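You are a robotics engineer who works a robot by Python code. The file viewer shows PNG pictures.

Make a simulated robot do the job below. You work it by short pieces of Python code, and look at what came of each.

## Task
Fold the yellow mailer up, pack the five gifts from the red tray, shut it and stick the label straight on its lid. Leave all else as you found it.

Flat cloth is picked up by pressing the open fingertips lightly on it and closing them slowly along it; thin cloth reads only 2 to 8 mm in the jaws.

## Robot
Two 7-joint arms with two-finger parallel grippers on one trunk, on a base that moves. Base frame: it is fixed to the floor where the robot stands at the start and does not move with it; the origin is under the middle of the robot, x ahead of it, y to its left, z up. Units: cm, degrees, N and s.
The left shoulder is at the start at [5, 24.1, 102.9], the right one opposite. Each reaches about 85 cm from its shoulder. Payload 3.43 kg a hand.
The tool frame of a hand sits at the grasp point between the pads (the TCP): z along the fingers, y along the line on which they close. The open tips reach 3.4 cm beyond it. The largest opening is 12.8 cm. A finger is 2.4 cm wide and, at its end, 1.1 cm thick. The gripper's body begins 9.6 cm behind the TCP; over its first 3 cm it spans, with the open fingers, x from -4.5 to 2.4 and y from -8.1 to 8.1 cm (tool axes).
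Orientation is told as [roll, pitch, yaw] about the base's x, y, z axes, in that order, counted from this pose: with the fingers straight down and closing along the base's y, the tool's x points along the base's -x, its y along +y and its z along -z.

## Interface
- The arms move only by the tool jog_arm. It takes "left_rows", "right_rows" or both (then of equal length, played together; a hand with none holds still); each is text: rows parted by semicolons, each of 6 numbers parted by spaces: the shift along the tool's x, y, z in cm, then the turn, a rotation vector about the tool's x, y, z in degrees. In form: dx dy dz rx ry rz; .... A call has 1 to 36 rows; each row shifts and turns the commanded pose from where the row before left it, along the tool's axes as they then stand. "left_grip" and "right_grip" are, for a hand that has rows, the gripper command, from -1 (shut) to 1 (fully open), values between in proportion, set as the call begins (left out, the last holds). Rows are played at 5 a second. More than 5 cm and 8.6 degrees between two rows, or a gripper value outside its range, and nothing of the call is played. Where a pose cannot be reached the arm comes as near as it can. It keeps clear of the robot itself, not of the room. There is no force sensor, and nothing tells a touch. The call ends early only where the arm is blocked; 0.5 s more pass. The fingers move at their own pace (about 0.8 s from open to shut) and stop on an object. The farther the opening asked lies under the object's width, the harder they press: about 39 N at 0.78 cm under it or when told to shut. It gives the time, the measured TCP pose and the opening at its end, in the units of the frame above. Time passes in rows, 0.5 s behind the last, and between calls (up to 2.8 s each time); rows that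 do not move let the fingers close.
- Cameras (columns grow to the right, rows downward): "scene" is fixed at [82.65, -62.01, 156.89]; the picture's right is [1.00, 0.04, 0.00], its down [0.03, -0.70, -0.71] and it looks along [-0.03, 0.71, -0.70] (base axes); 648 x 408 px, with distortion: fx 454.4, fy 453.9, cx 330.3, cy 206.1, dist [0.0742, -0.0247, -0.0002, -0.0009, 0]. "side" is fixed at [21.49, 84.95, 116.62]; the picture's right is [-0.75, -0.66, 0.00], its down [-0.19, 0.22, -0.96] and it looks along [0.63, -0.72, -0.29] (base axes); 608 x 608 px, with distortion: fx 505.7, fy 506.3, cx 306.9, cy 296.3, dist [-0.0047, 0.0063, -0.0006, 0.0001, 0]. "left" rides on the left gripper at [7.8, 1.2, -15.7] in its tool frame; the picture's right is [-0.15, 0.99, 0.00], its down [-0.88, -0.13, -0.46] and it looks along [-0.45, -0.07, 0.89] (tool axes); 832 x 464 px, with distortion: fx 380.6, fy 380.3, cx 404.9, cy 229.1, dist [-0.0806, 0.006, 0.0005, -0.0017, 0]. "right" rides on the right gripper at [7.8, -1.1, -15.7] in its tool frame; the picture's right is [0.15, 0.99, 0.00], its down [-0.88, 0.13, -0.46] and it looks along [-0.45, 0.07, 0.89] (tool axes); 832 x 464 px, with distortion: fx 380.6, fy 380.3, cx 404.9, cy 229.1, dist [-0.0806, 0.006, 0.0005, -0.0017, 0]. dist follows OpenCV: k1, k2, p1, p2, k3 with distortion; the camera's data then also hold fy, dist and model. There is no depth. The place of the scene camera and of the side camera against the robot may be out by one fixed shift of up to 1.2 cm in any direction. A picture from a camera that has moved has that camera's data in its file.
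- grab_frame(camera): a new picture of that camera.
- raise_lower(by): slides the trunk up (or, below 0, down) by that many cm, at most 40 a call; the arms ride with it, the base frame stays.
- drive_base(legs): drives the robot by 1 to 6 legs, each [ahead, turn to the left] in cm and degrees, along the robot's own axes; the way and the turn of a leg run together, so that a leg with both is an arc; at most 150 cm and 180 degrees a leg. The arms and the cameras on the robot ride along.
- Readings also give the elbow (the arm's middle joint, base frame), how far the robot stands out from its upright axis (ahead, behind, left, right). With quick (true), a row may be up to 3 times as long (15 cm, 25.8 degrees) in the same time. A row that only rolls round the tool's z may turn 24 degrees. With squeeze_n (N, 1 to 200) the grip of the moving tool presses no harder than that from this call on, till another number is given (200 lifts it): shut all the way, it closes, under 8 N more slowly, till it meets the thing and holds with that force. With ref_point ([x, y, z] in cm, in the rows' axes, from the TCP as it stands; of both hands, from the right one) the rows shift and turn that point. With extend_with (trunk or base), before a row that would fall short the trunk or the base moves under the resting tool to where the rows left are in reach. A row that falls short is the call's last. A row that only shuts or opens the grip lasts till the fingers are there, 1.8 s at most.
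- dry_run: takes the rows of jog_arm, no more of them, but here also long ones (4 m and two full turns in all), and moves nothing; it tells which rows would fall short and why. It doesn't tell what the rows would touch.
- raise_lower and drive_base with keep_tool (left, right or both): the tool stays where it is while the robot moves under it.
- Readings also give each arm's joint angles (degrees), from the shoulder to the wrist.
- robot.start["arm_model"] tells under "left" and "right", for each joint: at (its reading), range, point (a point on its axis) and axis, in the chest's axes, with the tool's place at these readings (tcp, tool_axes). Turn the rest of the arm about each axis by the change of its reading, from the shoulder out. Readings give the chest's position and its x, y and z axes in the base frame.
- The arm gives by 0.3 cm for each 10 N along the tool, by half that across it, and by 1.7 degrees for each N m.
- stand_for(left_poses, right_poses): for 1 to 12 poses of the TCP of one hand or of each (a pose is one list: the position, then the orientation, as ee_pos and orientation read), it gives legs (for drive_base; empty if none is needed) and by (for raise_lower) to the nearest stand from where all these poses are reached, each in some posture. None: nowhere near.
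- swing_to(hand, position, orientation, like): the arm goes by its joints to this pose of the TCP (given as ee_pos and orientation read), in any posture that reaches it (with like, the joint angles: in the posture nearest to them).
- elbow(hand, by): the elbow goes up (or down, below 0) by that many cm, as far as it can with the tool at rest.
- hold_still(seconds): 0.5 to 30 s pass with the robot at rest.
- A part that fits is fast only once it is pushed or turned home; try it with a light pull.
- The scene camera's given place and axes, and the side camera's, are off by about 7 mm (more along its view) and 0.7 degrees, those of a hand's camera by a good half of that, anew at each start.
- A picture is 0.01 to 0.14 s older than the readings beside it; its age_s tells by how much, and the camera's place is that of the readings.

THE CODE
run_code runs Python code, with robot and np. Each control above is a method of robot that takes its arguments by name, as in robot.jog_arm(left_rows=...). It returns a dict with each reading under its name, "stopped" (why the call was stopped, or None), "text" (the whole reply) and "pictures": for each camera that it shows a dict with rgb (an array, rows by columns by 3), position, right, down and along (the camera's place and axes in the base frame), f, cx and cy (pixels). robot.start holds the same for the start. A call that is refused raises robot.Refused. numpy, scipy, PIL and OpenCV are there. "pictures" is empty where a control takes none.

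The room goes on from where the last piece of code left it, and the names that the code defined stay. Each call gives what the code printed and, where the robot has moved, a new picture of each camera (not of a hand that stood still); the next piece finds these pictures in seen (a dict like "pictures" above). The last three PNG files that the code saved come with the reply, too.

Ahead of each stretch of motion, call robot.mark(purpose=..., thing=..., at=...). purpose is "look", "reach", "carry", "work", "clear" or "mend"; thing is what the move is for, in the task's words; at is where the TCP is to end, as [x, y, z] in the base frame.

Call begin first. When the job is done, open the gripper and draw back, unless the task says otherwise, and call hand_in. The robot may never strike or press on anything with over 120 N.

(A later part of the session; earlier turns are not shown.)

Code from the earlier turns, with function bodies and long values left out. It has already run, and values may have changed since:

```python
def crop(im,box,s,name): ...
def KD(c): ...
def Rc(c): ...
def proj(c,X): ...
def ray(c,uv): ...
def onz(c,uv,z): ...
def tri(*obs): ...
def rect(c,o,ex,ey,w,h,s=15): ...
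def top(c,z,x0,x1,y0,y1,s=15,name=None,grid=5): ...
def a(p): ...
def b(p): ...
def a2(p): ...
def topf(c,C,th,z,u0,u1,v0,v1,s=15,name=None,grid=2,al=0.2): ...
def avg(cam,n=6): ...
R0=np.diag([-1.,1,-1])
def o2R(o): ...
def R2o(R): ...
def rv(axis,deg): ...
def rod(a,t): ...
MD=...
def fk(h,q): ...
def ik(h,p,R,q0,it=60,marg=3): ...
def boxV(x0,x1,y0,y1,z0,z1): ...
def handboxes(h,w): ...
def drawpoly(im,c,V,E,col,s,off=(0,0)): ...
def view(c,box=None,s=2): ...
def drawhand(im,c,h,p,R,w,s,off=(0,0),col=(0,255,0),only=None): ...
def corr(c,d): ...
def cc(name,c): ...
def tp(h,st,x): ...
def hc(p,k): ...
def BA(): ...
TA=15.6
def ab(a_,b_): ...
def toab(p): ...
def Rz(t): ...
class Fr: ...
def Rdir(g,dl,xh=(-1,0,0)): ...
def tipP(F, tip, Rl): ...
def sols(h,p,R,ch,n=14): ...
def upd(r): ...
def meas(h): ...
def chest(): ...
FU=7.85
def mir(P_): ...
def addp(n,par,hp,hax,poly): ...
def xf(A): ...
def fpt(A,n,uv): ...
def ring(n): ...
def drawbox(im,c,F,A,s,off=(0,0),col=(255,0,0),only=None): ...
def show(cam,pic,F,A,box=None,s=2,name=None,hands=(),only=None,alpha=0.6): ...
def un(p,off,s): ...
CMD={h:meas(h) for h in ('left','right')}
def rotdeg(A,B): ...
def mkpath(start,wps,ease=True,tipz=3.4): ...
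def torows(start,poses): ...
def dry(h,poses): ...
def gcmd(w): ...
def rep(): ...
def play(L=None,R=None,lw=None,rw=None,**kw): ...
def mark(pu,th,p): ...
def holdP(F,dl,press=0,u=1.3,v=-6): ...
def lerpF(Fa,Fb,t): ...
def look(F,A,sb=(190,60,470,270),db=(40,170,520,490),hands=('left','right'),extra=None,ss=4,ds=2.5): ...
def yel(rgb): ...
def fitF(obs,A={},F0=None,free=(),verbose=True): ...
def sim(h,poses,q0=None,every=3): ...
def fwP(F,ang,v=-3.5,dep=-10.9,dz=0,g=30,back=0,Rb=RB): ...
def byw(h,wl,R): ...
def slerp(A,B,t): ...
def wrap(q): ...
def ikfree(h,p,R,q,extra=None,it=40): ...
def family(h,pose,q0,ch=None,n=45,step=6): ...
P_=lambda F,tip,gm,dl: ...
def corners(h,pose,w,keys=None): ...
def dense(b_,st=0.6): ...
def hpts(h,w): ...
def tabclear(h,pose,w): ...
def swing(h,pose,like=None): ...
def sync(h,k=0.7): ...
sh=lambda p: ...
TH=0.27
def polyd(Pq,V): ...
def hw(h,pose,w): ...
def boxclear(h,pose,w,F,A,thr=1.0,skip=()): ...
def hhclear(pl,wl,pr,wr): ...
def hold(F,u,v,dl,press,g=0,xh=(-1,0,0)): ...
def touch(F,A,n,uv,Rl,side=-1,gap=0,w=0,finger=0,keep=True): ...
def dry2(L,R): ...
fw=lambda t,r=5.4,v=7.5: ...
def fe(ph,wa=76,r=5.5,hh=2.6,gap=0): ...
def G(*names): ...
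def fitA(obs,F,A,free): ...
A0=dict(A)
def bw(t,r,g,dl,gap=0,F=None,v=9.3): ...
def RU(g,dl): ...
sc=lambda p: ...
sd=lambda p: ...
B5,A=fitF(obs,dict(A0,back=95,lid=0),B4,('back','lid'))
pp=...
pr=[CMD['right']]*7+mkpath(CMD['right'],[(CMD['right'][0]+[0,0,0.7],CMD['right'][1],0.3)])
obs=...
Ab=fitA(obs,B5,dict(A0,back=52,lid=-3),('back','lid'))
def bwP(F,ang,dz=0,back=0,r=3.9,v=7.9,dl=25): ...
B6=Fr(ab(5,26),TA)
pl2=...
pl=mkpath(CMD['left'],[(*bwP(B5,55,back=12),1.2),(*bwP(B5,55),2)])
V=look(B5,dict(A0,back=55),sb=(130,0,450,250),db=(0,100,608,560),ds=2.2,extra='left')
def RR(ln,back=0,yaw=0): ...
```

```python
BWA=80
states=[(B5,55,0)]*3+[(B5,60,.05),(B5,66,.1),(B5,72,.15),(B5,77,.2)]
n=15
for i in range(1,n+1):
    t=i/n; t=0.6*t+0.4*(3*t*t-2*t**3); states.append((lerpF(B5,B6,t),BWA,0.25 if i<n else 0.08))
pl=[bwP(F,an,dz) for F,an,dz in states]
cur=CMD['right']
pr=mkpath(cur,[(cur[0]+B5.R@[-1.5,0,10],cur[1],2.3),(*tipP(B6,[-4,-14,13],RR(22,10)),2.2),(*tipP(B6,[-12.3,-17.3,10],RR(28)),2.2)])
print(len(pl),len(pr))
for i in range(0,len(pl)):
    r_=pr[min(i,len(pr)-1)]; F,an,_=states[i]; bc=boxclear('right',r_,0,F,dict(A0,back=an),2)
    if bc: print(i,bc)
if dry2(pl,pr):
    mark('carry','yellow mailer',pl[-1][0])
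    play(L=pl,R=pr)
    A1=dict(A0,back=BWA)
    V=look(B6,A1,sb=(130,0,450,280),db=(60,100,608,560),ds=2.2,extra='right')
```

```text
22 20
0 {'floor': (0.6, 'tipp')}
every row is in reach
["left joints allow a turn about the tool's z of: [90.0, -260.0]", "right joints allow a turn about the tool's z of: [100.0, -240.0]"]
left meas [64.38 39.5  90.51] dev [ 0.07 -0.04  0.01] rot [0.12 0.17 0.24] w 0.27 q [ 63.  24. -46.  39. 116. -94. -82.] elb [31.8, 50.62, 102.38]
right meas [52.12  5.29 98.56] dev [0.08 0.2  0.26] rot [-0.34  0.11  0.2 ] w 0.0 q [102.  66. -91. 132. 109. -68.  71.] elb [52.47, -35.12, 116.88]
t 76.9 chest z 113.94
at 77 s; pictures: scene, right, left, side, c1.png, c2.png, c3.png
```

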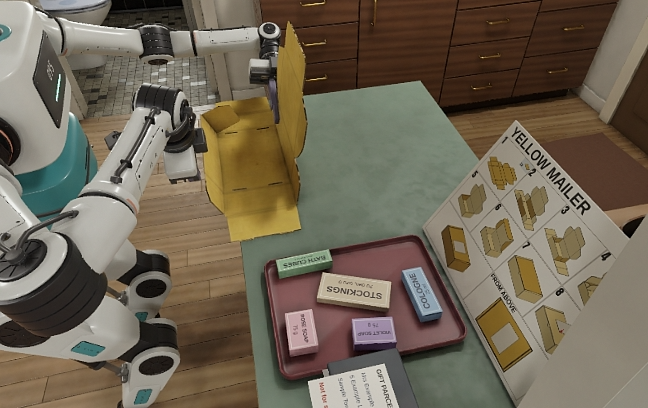

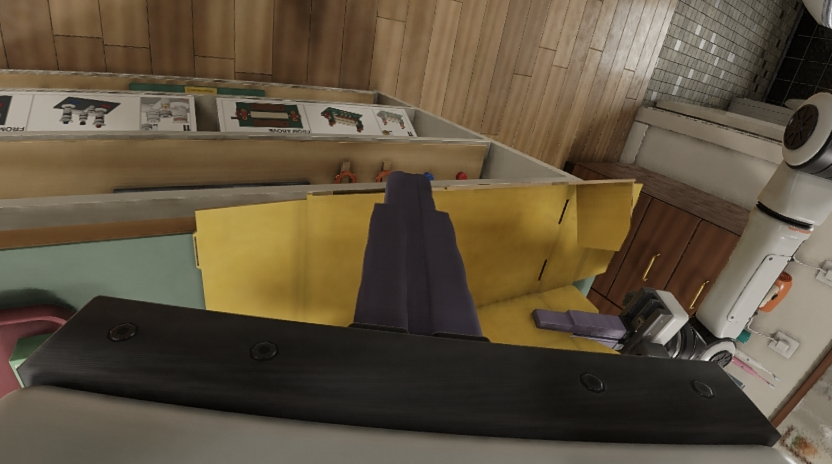

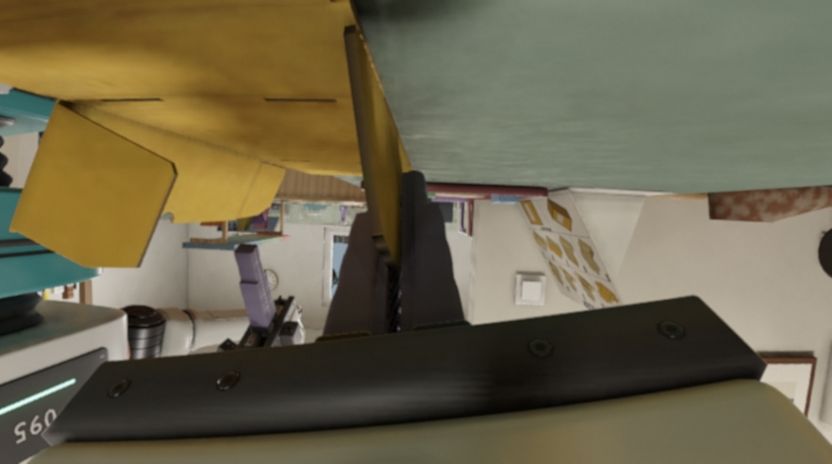

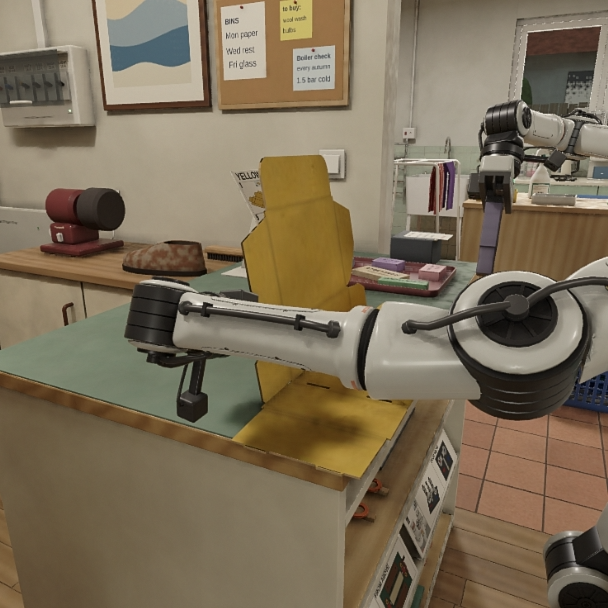

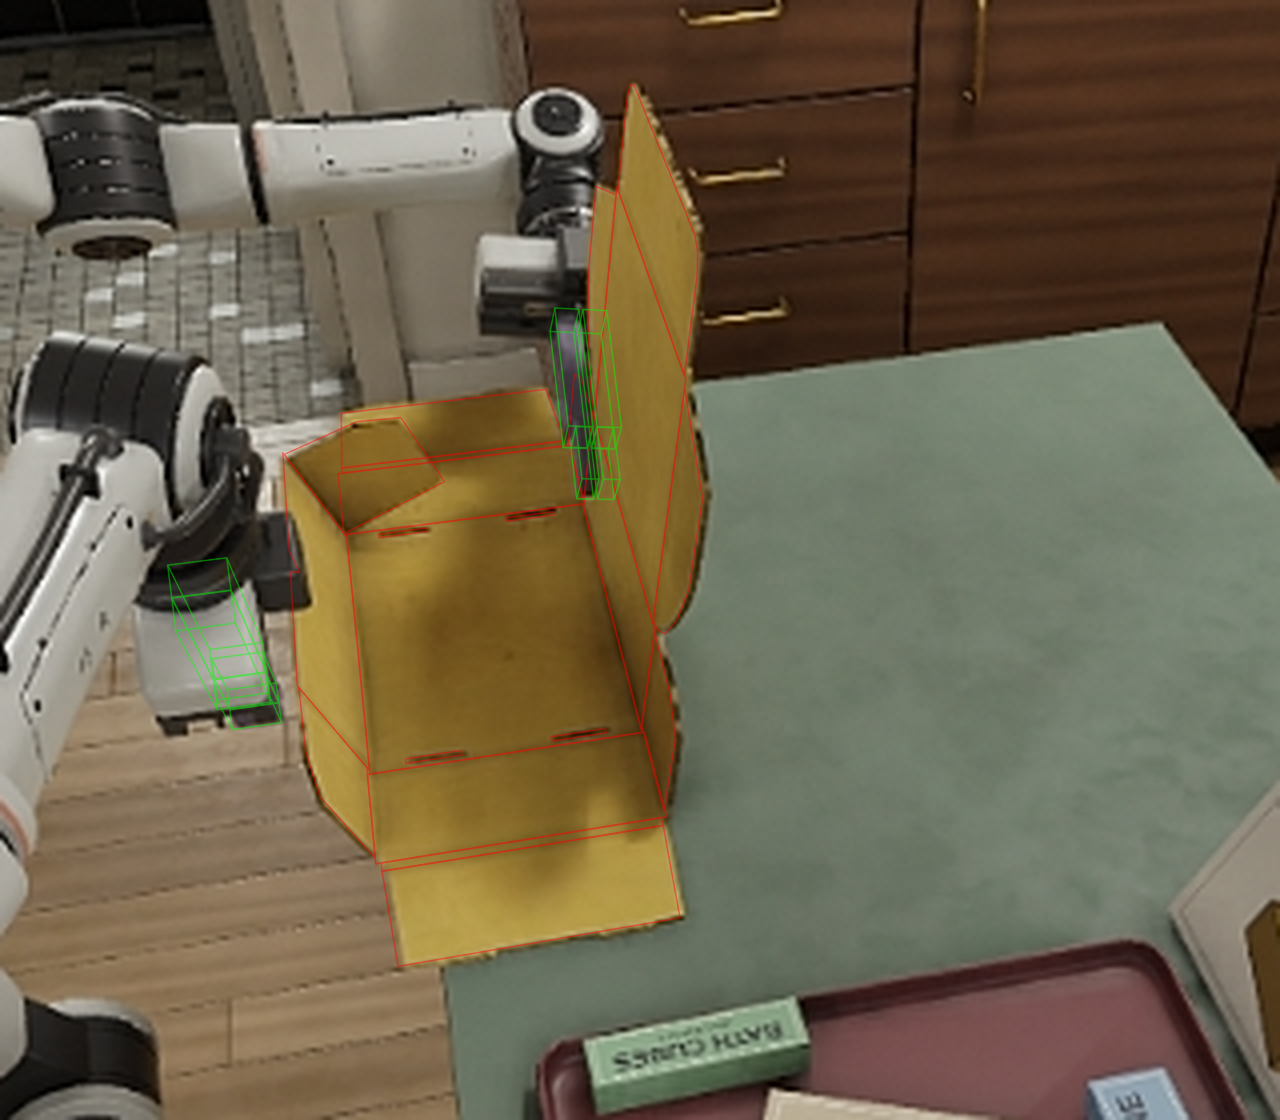

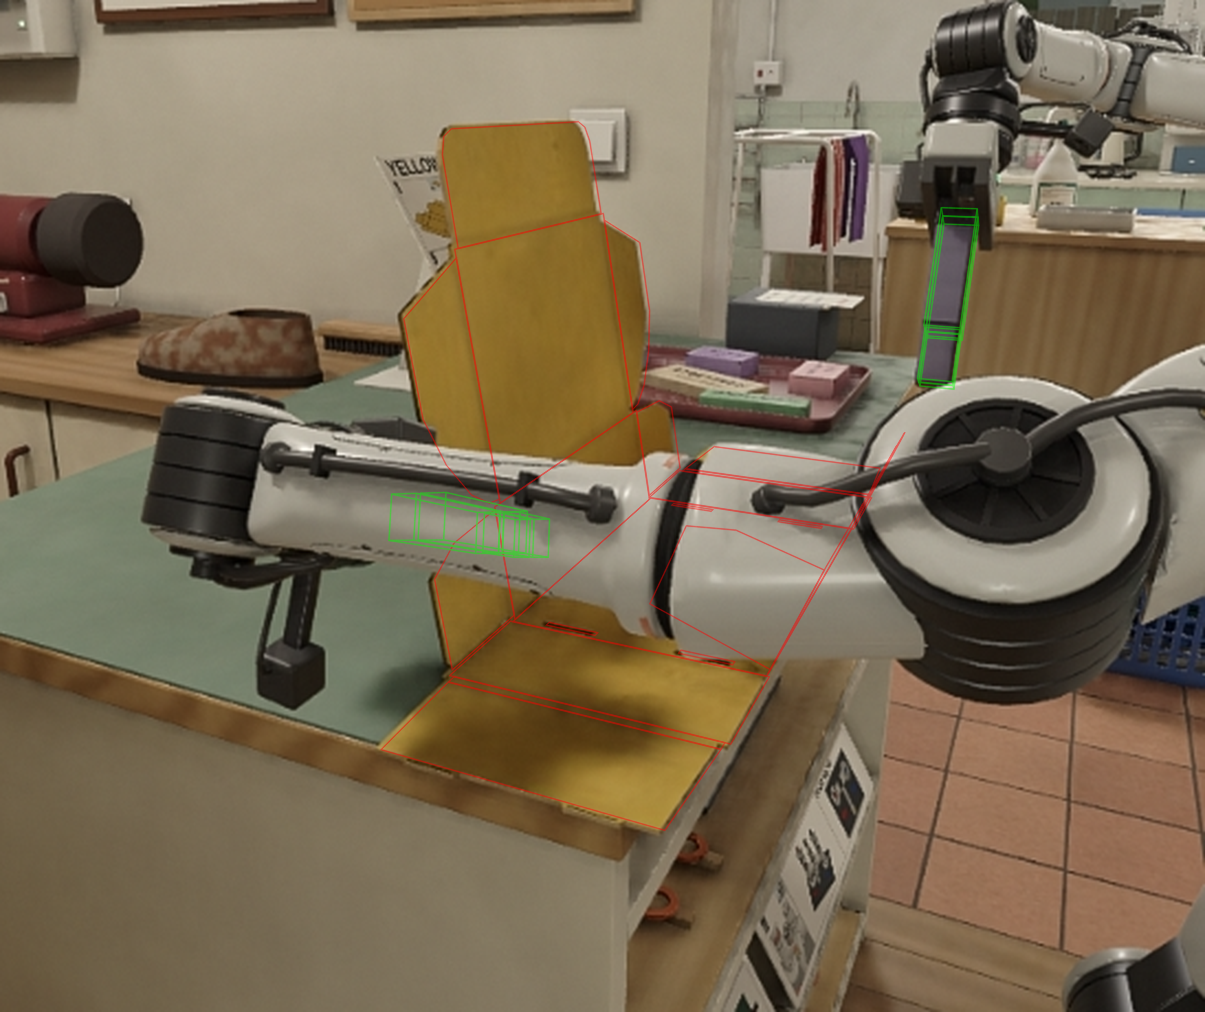

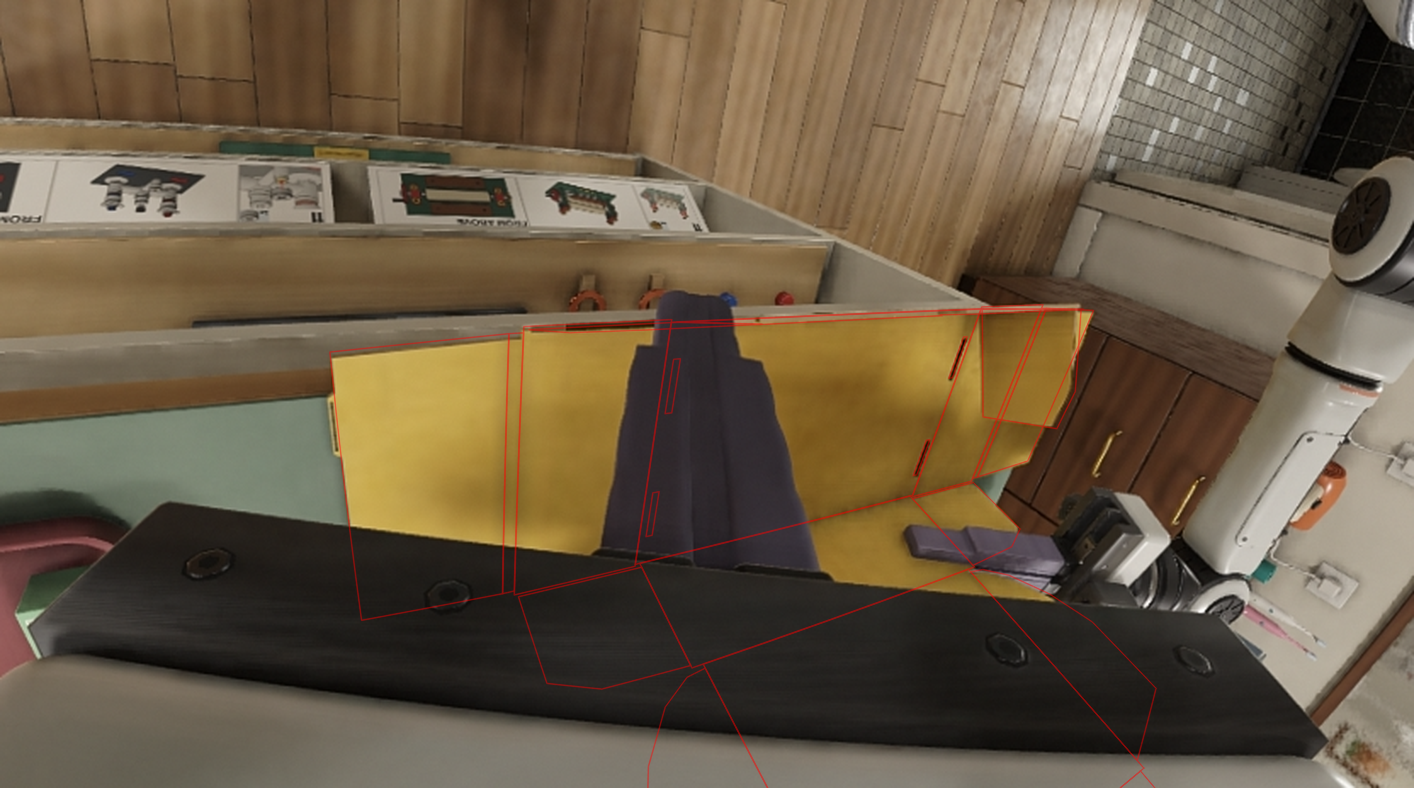

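```python
sync('right',0.8)
def feR(ph,F,wa=70,gap=0,r=5.5,hh=2.8,Rl=None): return touch(F,{'front':wa,'feR':ph},'feR',(-FU-hh,-11.7-r),RR(28) if Rl is None else Rl,gap=gap)
def beR(ph,F,Rl,gap=0,r=5.5,hh=2.8): return touch(F,{'back':BWA,'beR':ph},'beR',(FU+hh,-11.7-r),Rl,gap=gap)
p1=mkpath(CMD['right'],[(*feR(0,B6,gap=2.0),2.2)]+[(*feR(ph,B6,wa=70 if ph<100 else 68),1.5) for ph in (20,40,60,80,100,120,140,155,166)])
p1b=mkpath(p1[-1],[(*feR(ph,B6),2.2) for ph in (150,125,100)]+[(*feR(75,B6,gap=1),2.2),(*tipP(B6,[3,-21.3,3],RR(36)),3),(*tipP(B6,[9.5,-21.6,3],RR(42)),3),(*tipP(B6,[11.5,-20,3],RR(42)),2),(*beR(0,B6,RR(42),gap=1.2),2)])
BE_=[(20,RR(42,2)),(40,RR(40,5)),(60,RR(36,8)),(80,RR(32,12)),(100,RR(28,15)),(120,RR(26,17)),(140,RR(26,18)),(153,RR(26,18)),(162,RR(26,18))]
p2=mkpath(p1b[-1],[(*beR(ph,B6,Rl_),1.5) for ph,Rl_ in BE_])
for ph in (0,40,80,120,166): print('fe',ph,boxclear('right',feR(ph,B6),0,B6,dict(A1,feR=ph),1.2))
for l in p1b[6:]: print(boxclear('right',l,0,B6,dict(A1,feR=82),1.0),end=';')
for ph,Rl_ in BE_: print('be',ph,boxclear('right',beR(ph,B6,Rl_),0,B6,dict(A1,feR=82,beR=ph),1.5))
print(len(p1),len(p1b),len(p2)); dry('right',p1+p1b+p2)
```

```text
fe 0 {'feR': (0.0, 'tipp')}
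fe 40 {'feR': (0.0, 'tipp')}
fe 80 {'feR': (0.0, 'tipp')}
fe 120 {'feR': (0.0, 'tipp')}
fe 166 {'feR': (0.0, 'tipp')}
{};{};{};{};{};{};{};{'beR': (0.7, 'tipp')};be 20 {'beR': (0.0, 'tipp')}
be 40 {'beR': (0.0, 'tipp')}
be 60 {'beR': (0.0, 'tipp')}
be 80 {'beR': (0.0, 'tipp')}
be 100 {'beR': (0.0, 'tipp')}
be 120 {'beR': (0.0, 'tipp')}
be 140 {'beR': (0.0, 'tipp')}
be 153 {'beR': (0.0, 'tipp')}
be 162 {'beR': (0.0, 'tipp')}
18 14 13
every row is in reach
at 77 s; pictures: scene, side
```

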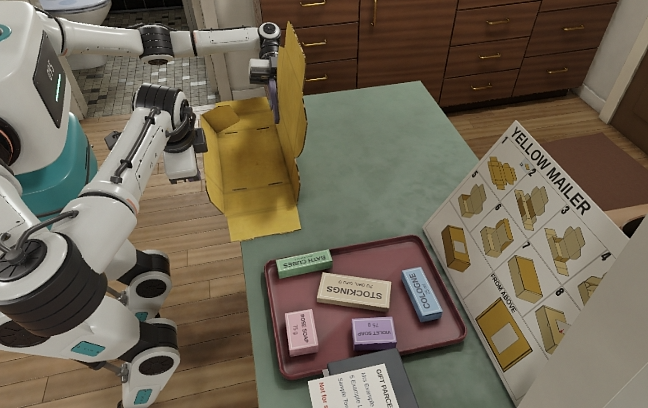

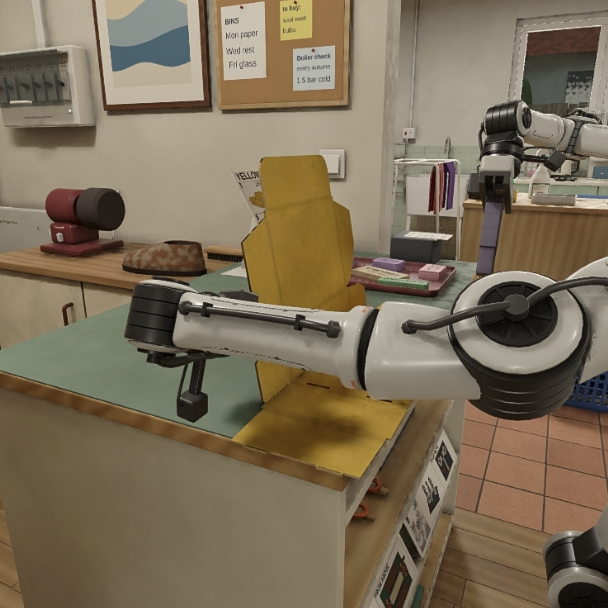

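```python
mark('work','yellow mailer right front ear',p1[-1][0])
play(R=p1)
Va=G('scene','right')
mark('reach','yellow mailer right back ear',p1b[-1][0])
play(R=p1b)
V=G('scene','right','left')
show('scene',Va['scene'],B6,dict(A1,feR=160),(170,70,340,260),5,'d1.png',alpha=.4)
show('scene',V['scene'],B6,dict(A1,feR=82),(170,70,340,260),5,'d2.png',alpha=.4)
show('right',V['right'],B6,dict(A1,feR=82),None,1.7,'d3.png',alpha=.5)
```

```text
["right joints allow a turn about the tool's z of: [130.0, -250.0]"]
left meas [64.39 39.5  90.51] dev [ 0.08 -0.04  0.01] rot [ 0.06  0.07 -0.27] w 0.27 q [ 64.  24. -47.  38. 116. -95. -82.] elb [31.93, 50.59, 102.36]
right meas [54.94 16.59 91.81] dev [ 0.16 -0.11 -0.04] rot [-0.03  0.1  -0.2 ] w 0.0 q [ 95.  42. -98. 117.  97. -57.  78.] elb [58.94, -24.12, 115.35]
t 81.1 chest z 113.93
["right joints allow a turn about the tool's z of: [170.0, -200.0]"]
left meas [64.5  39.63 90.62] dev [0.19 0.09 0.12] rot [-0.02  0.02  0.03] w 0.27 q [ 64.  24. -47.  38. 116. -94. -82.] elb [32.02, 50.61, 102.3]
right meas [74.98 10.02 89.94] dev [ 0.19 -0.13 -0.18] rot [ 0.1   0.03 -0.3 ] w 0.0 q [ 83.  46. -90.  73. 126. -64.  21.] elb [57.73, -26.02, 111.27]
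t 84.2 chest z 113.86
at 84 s; pictures: scene, right, side, d1.png, d2.png, d3.png
```

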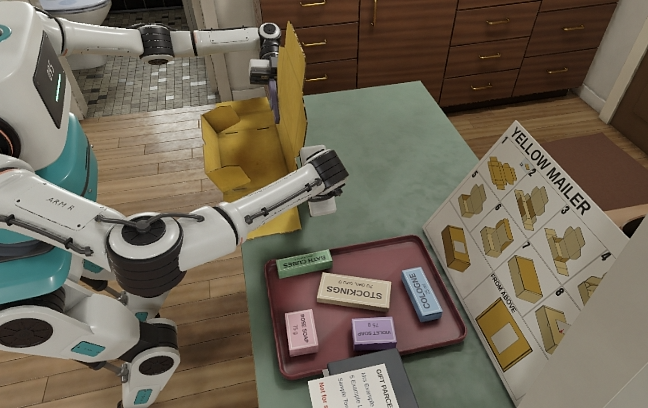

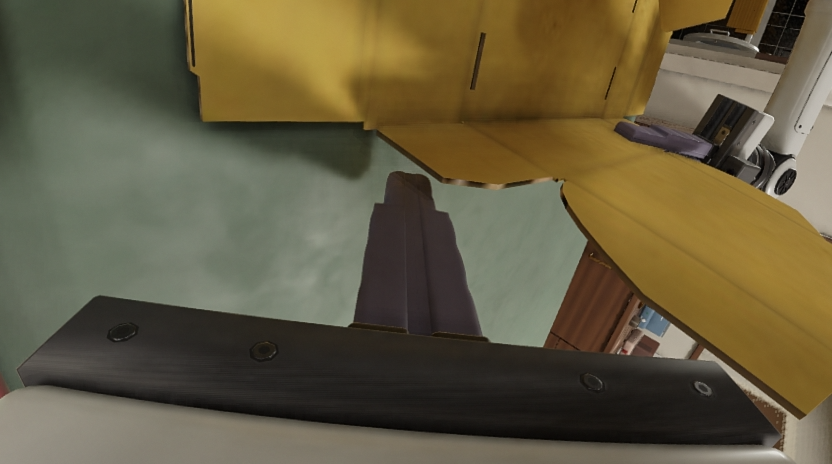

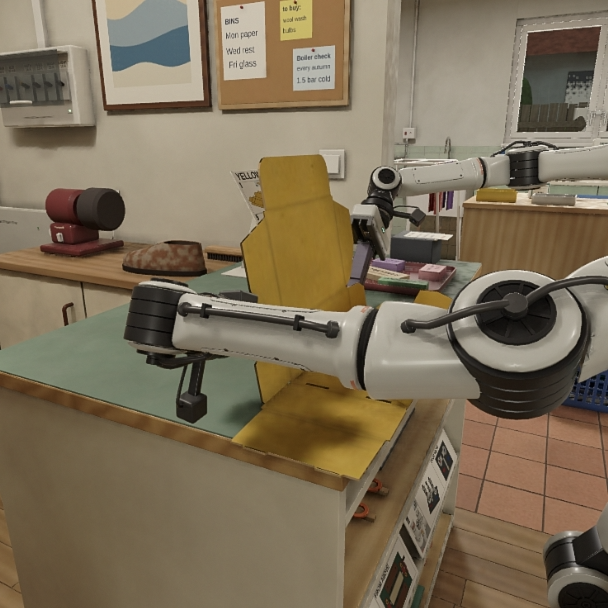

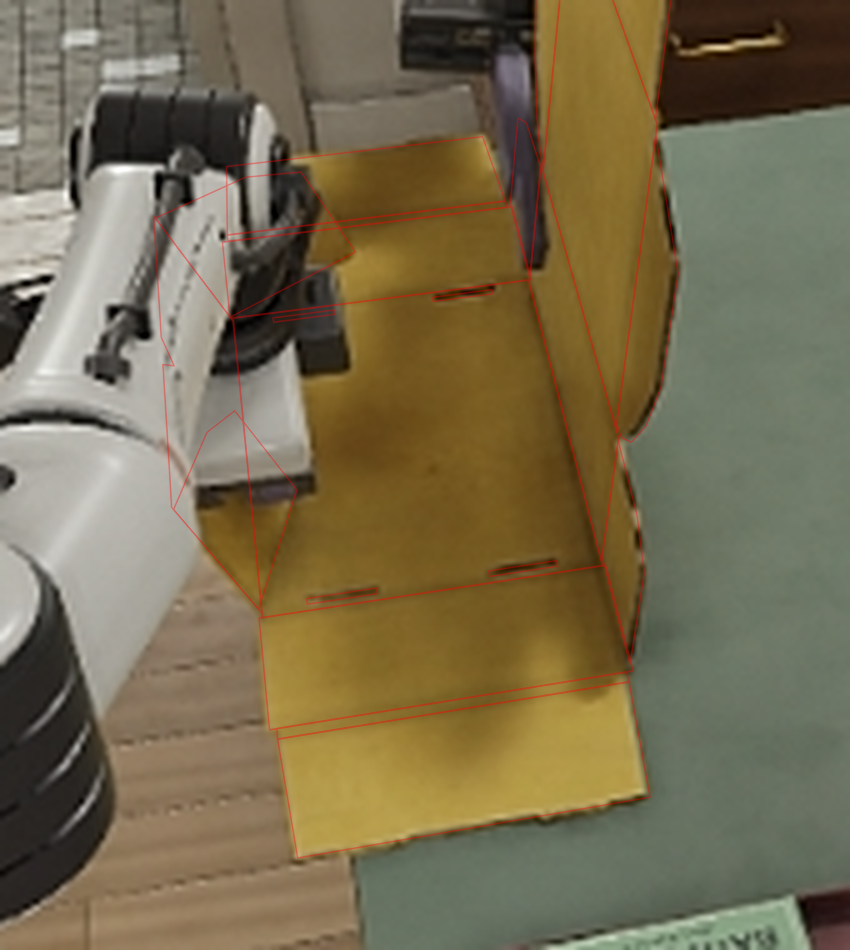

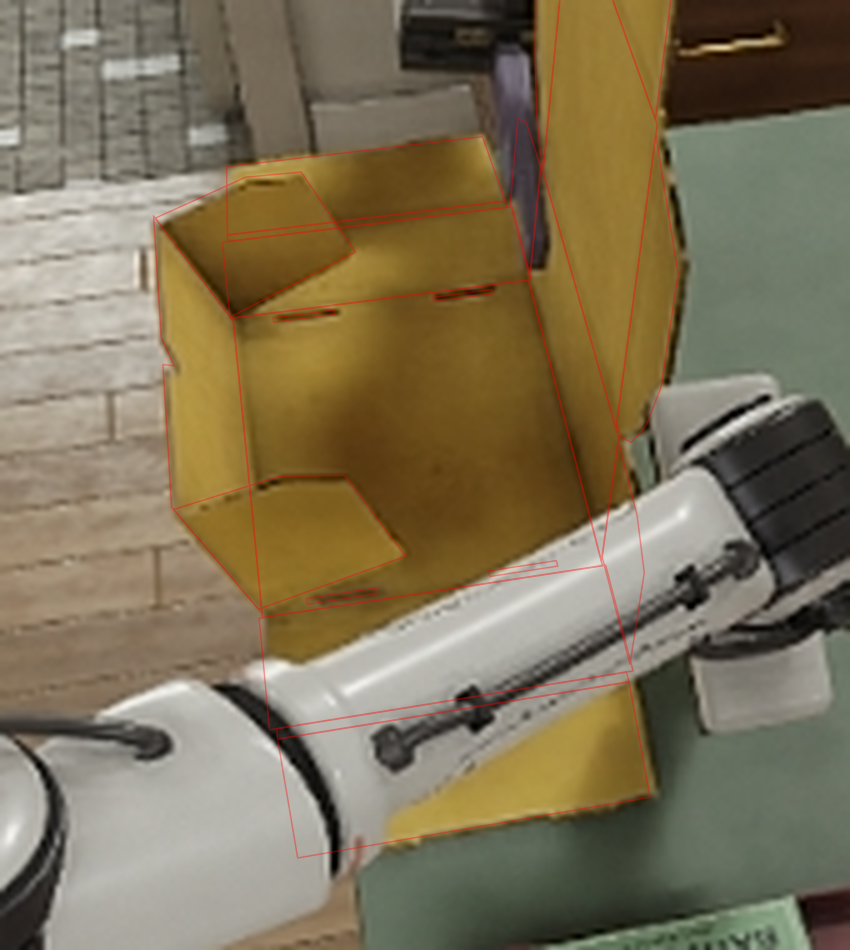

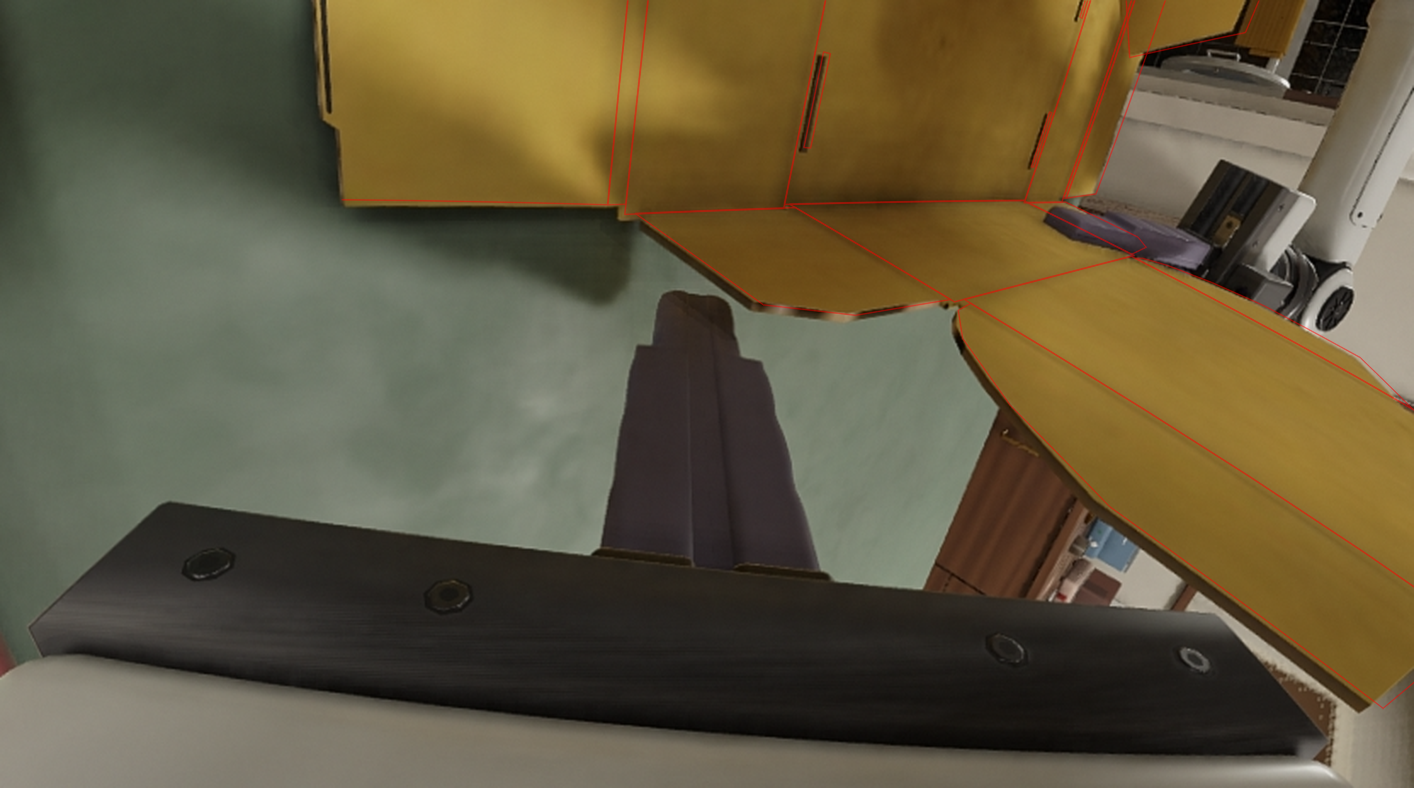

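```python
p2=mkpath(CMD['right'],[(*beR(ph,B6,Rl_),1.5) for ph,Rl_ in BE_])
p2b=mkpath(p2[-1],[(*beR(ph,B6,Rl_),2.2) for ph,Rl_ in BE_[::-1][2:5]]+[(*beR(75,B6,RR(32,12),gap=1.2),2.2),(*tipP(B6,[0,-19,5],RR(32,12)),2.6)])
mark('work','yellow mailer right back ear',p2[-1][0])
play(R=p2+[p2[-1]]+p2b)
A1=dict(A1,feR=82,beR=82)
V=G('scene','right','left')
show('scene',V['scene'],B6,A1,(170,70,340,260),5,'d2.png',alpha=.4)
show('right',V['right'],B6,A1,None,1.7,'d3.png',alpha=.5)
```

```text
["right joints allow a turn about the tool's z of: [120.0, -220.0]"]
left meas [64.46 39.55 90.65] dev [0.15 0.01 0.15] rot [0.09 0.04 0.12] w 0.27 q [ 63.  24. -47.  38. 116. -94. -82.] elb [32.14, 50.53, 102.51]
right meas [63.77  6.19 93.03] dev [-0.05 -0.22 -0.09] rot [ 0.12 -0.07 -0.18] w 0.0 q [ 95.  66. -99. 118.  99. -53.  51.] elb [52.43, -35.09, 114.81]
t 89.3 chest z 113.97
at 89 s; pictures: scene, right, side, d2.png, d3.png
```

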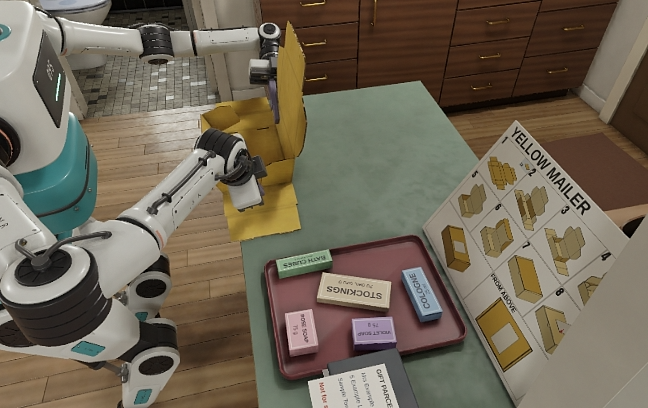

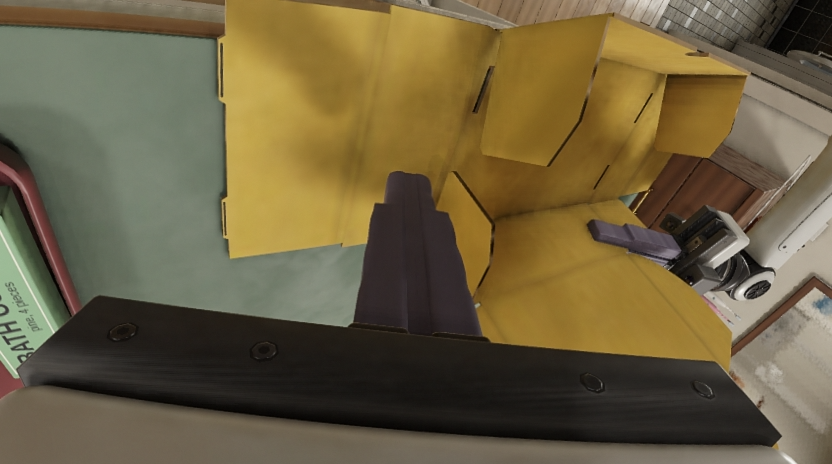

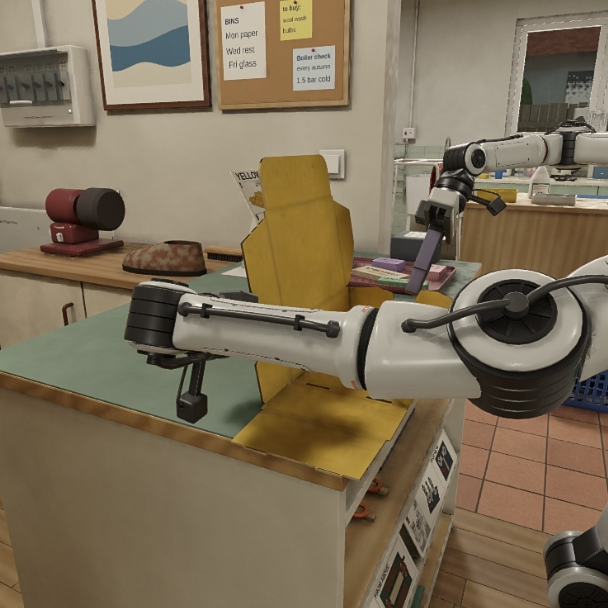

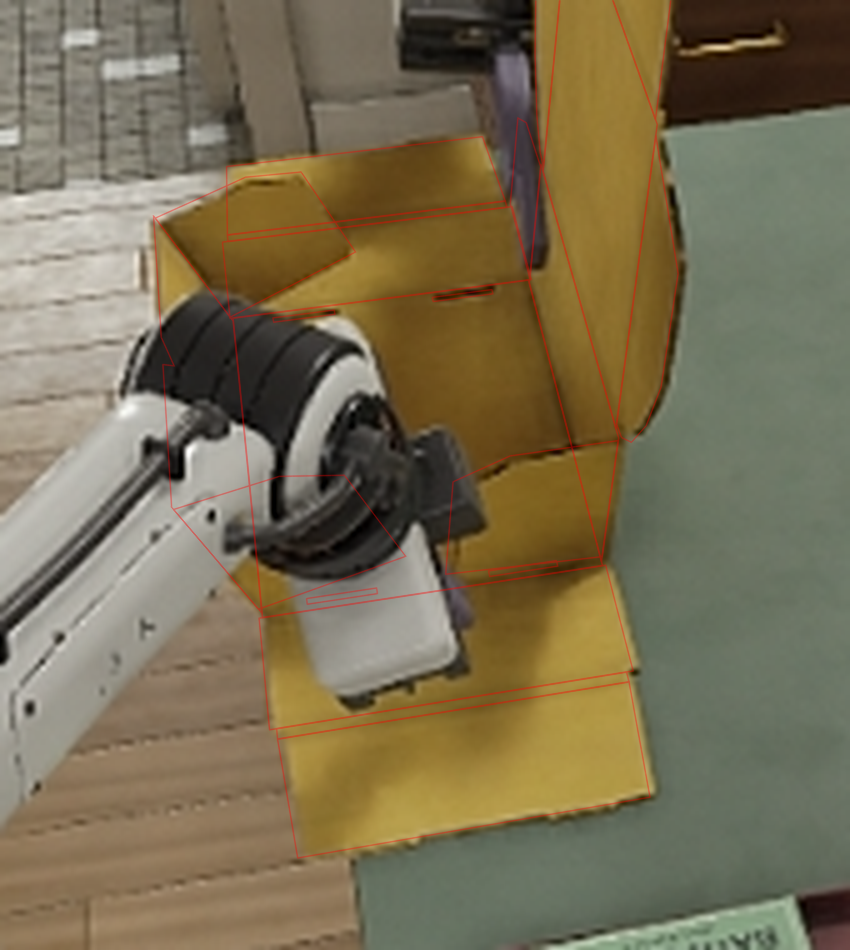

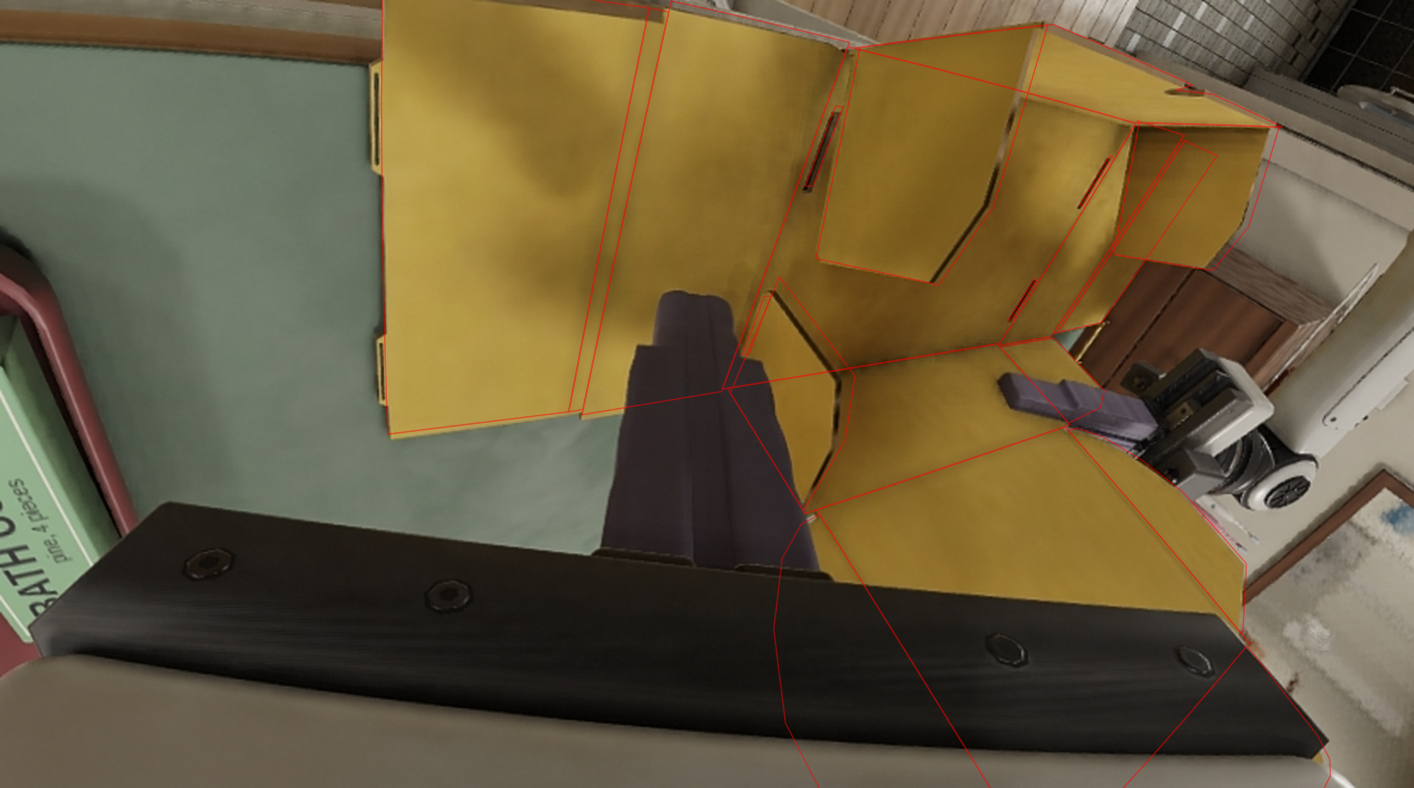

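```python
print(R0, FU)
for h in ('left','right'): print(MD[h]['rng'])
V=look(B6,A1,extra='right')
rep()
```

```text
[[-1.  0.  0.]
 [ 0.  1.  0.]
 [ 0.  0. -1.]] 7.85
[[ -66.  170.]
 [ -23.  147.]
 [-147.  147.]
 [   2.  144.]
 [-164.  164.]
 [-115.  115.]
 [-172.  172.]]
[[ -66.  170.]
 [ -23.  147.]
 [-147.  147.]
 [   2.  144.]
 [-164.  164.]
 [-115.  115.]
 [-172.  172.]]
left meas [64.46 39.55 90.65] dev [0.15 0.01 0.15] rot [0.09 0.04 0.12] w 0.27 q [ 63.  24. -47.  38. 116. -94. -82.] elb [32.14, 50.53, 102.51]
right meas [63.77  6.19 93.03] dev [-0.05 -0.22 -0.09] rot [ 0.12 -0.07 -0.18] w 0.0 q [ 95.  66. -99. 118.  99. -53.  51.] elb [52.43, -35.09, 114.81]
t 89.3 chest z 113.97
at 89 s; pictures: c1.png, c2.png, c3.png
```

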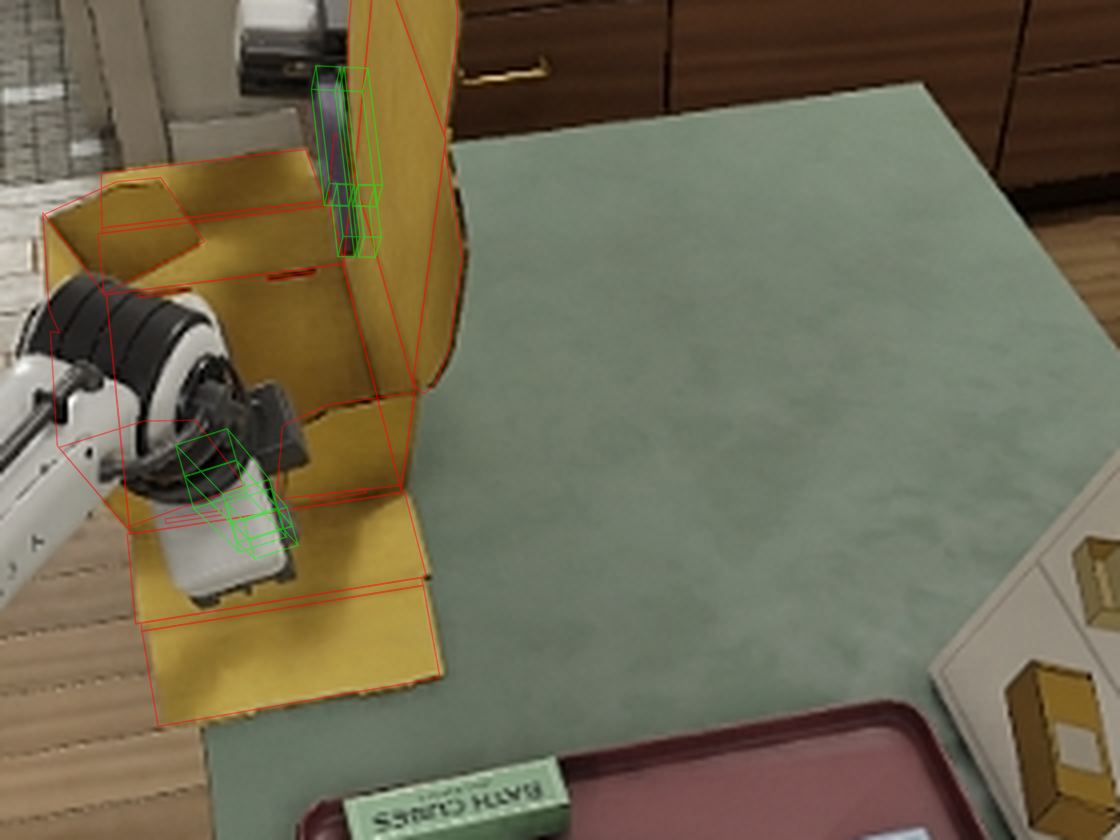

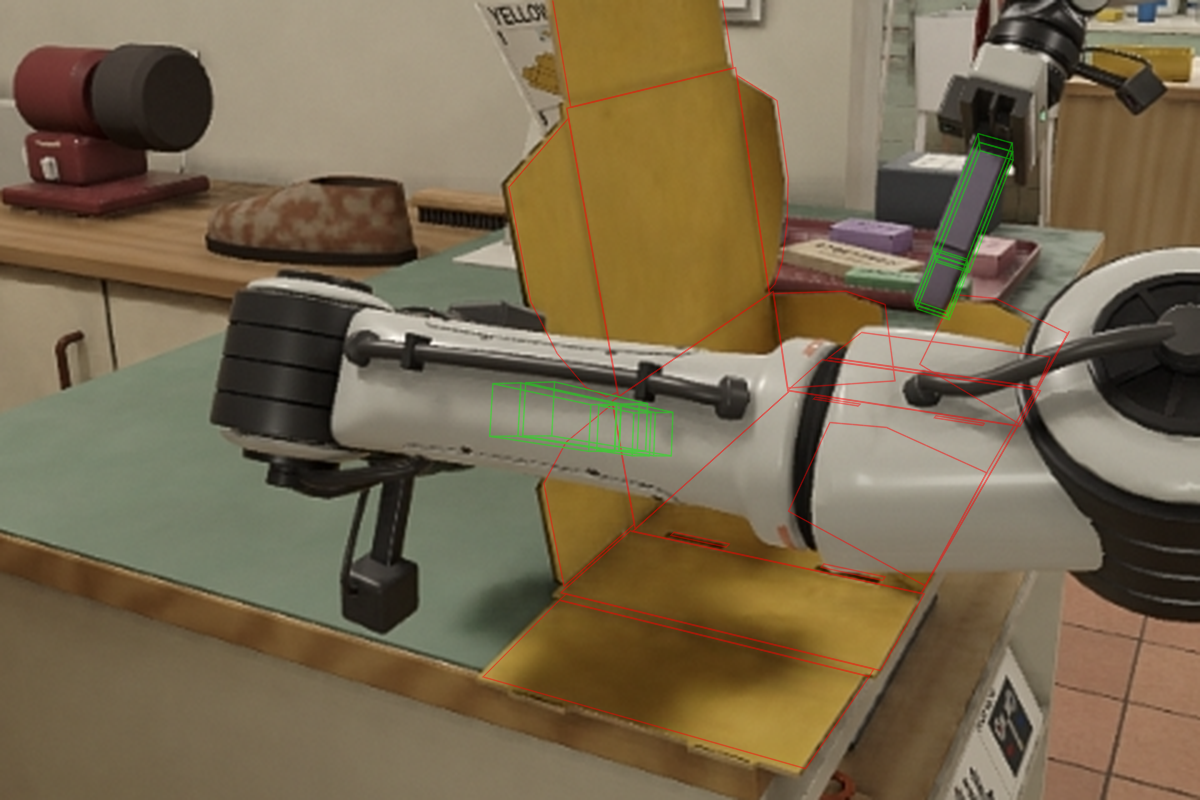

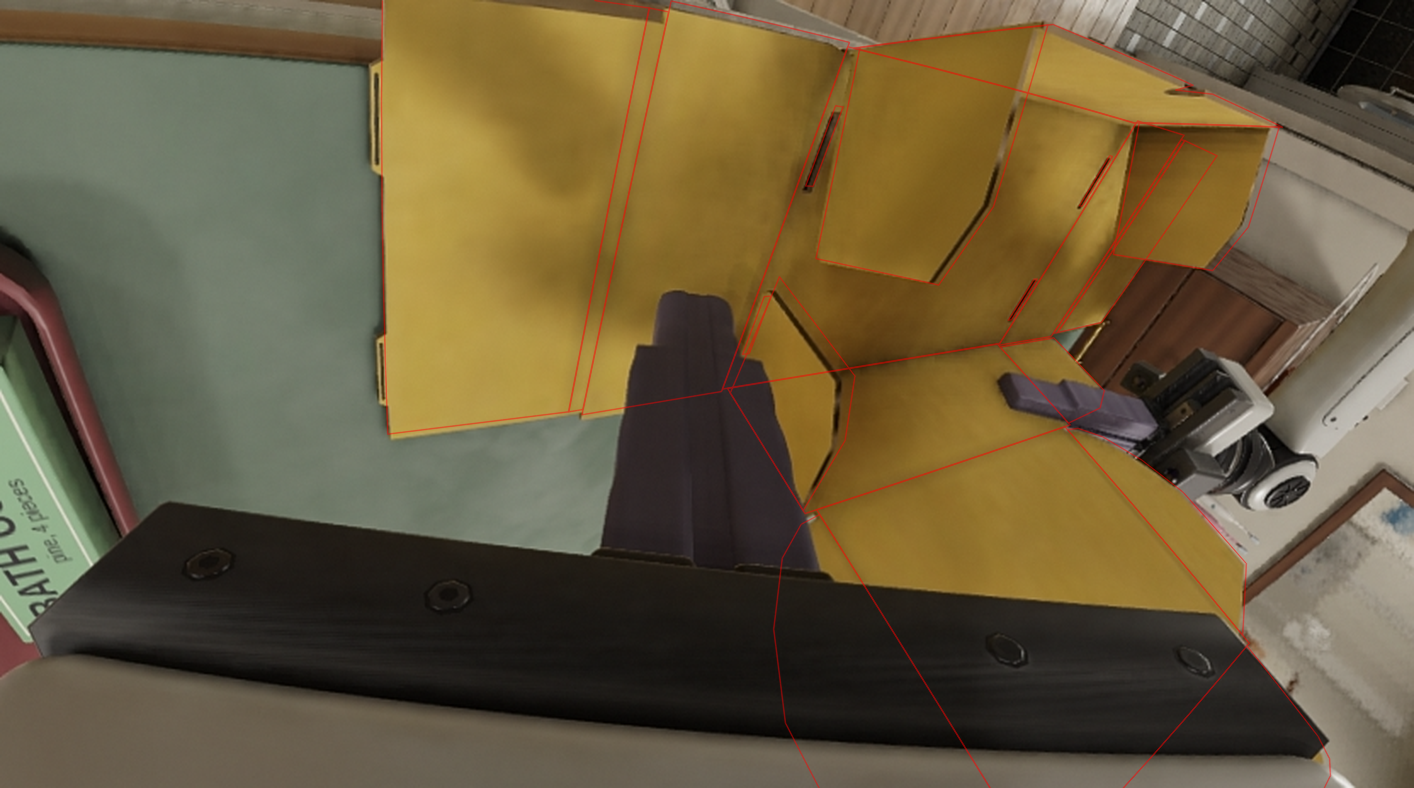

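```python
def RL(lam,kap,yaw=-90): return rv([1,0,0],lam)@Rz(yaw)@RR(kap)
def PA(F,cA,Rl,g,finger=1): return tipP(F,np.asarray(cA,float)-finger*Rl[:,1]*(g/2+.55),Rl)
def wallpt(al,r,t=TH/2,sg=-1):
    a_=np.radians(al); return np.array([0,sg*(12+r*np.cos(a_)+t*np.sin(a_)),-TH/2+r*np.sin(a_)-t*np.cos(a_)])
def lift(al,r,lam,kap,past,g=6,du=0,F=None):
    """finger A's long edge (+x,+y) under the flap's front edge, tip `past` cm beyond it"""
    F=F or B6; Rl=RL(lam,kap); c=wallpt(al,r)+[-8+du,0,0]
    return PA(F,c+past*Rl[:,2]-1.15*Rl[:,0]-0.5*Rl[:,1],Rl,g)
def push(al,r,lam,kap,uA,g=6,F=None):
    """finger A's +x tip edge on the outer wall's outer face at radius r; uA = u of A's tip centre"""
    F=F or B6; Rl=RL(lam,kap); n=wallpt(al,r,1)-wallpt(al,r,0); sy=-np.sign(Rl[:,1]@n)*min(1,abs(Rl[:,1]@n)*8)
    cA=wallpt(al,r)-1.13*Rl[:,0]-0.47*sy*Rl[:,1]; cA[0]=uA
    return PA(F,cA,Rl,g)
def fing(F,pose,g,k):
    p,R=pose; return F.l(p+3.4*R[:,2]+k*R[:,1]*(g/2+.55))
for nm,P1,al in [('l0',lift(0,6.5,40,22,2.8),0),('l25',lift(25,6.5,40,26,2.8),25),('l45',lift(45,6.8,40,30,2.8),45),('p50',push(50,5.2,40,30,-6.8),50),('p60',push(60,5.8,40,32,-6.2),60),('p75',push(75,6.5,40,32,-5.4),75),('p89',push(89,7,40,32,-5.0),89)]:
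    print(nm,'A',fing(B6,P1,6,1),'B',fing(B6,P1,6,-1),boxclear('right',P1,6,B6,dict(A1,outR=al),1.5),tabclear('right',P1,6))
    q=sim('right',[P1],every=1)
```

```text
l0 A [ -7.41 -17.59  -3.14] B [-14.   -15.88  -5.18] {'outR': (0.0, 'tipp'), 'rollR': (0.3, 'finp'), 'inR': (0.2, 'finp')} (1.9, 'tipp')
0 [ 13.  71. -45. 141.  46. -41. 169.] elb [  9. -53. -11.] wr [ 24. -28. -14.] 0.5 1.4
l25 A [ -7.22 -17.07  -0.35] B [-13.6  -15.07  -2.73] {'outR': (0.0, 'tipp'), 'rollR': (0.3, 'finp'), 'inR': (0.3, 'finp')} (1.7, 'tipp')
0 [ 16.  71. -45. 141.  48. -41. 169.] elb [ 10. -53. -11.] wr [ 25. -27. -13.] 1.9 4.9
l45 A [ -7.03 -16.07   1.79] B [-13.18 -13.78  -0.93] {'outR': (0.0, 'tipp'), 'rollR': (0.4, 'finp'), 'inR': (0.4, 'finp')} (2.1, 'tipp')
0 [ 16.  67. -42. 141.  48. -45. 169.] elb [ 10. -52. -13.] wr [ 26. -26. -12.] 3.0 7.6
p50 A [ -6.8  -16.31   3.04] B [-12.95 -14.03   0.32] {'outR': (0.0, 'tipp'), 'rollR': (0.0, 'tipp'), 'inR': (0.1, 'tipp')} (3.0, 'tipp')
0 [ 23.  69. -45. 141.  53. -45. 169.] elb [ 11. -53. -11.] wr [ 27. -27. -10.] 3.1 8.3
p60 A [ -6.2  -16.     4.23] B [-12.22 -13.58   1.35] {'outR': (0.0, 'tipp'), 'rollR': (0.2, 'tipp'), 'inR': (0.3, 'tipp')} (3.8, 'tipp')
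0 [ 23.  65. -41. 141.  53. -50. 169.] elb [ 12. -52. -12.] wr [ 27. -26.  -9.] 3.4 9.0
p75 A [ -5.4  -14.84   5.57] B [-11.42 -12.42   2.69] {'front': (1.3, 'tipm'), 'feR': (1.2, 'tipp'), 'outR': (0.0, 'tipp'), 'rollR': (0.3, 'tipp'), 'inR': (0.5, 'tipp')} (4.9, 'tipp')
0 [ 24.  56. -36. 141.  54. -63. 169.] elb [ 14. -49. -16.] wr [ 28. -24.  -7.] 3.3 8.5
p89 A [ -5.   -13.28   6.33] B [-11.02 -10.86   3.44] {'front': (0.6, 'tipm'), 'feR': (0.0, 'tipp'), 'outR': (0.0, 'tipp'), 'rollR': (0.2, 'tipp'), 'inR': (0.5, 'tipp')} (5.6, 'tipp')
0 [ 25.  46. -33. 141.  50. -75. 169.] elb [ 16. -46. -20.] wr [ 28. -22.  -6.] 3.1 7.8
at 89 s; pictures: none, as the robot has not moved
```

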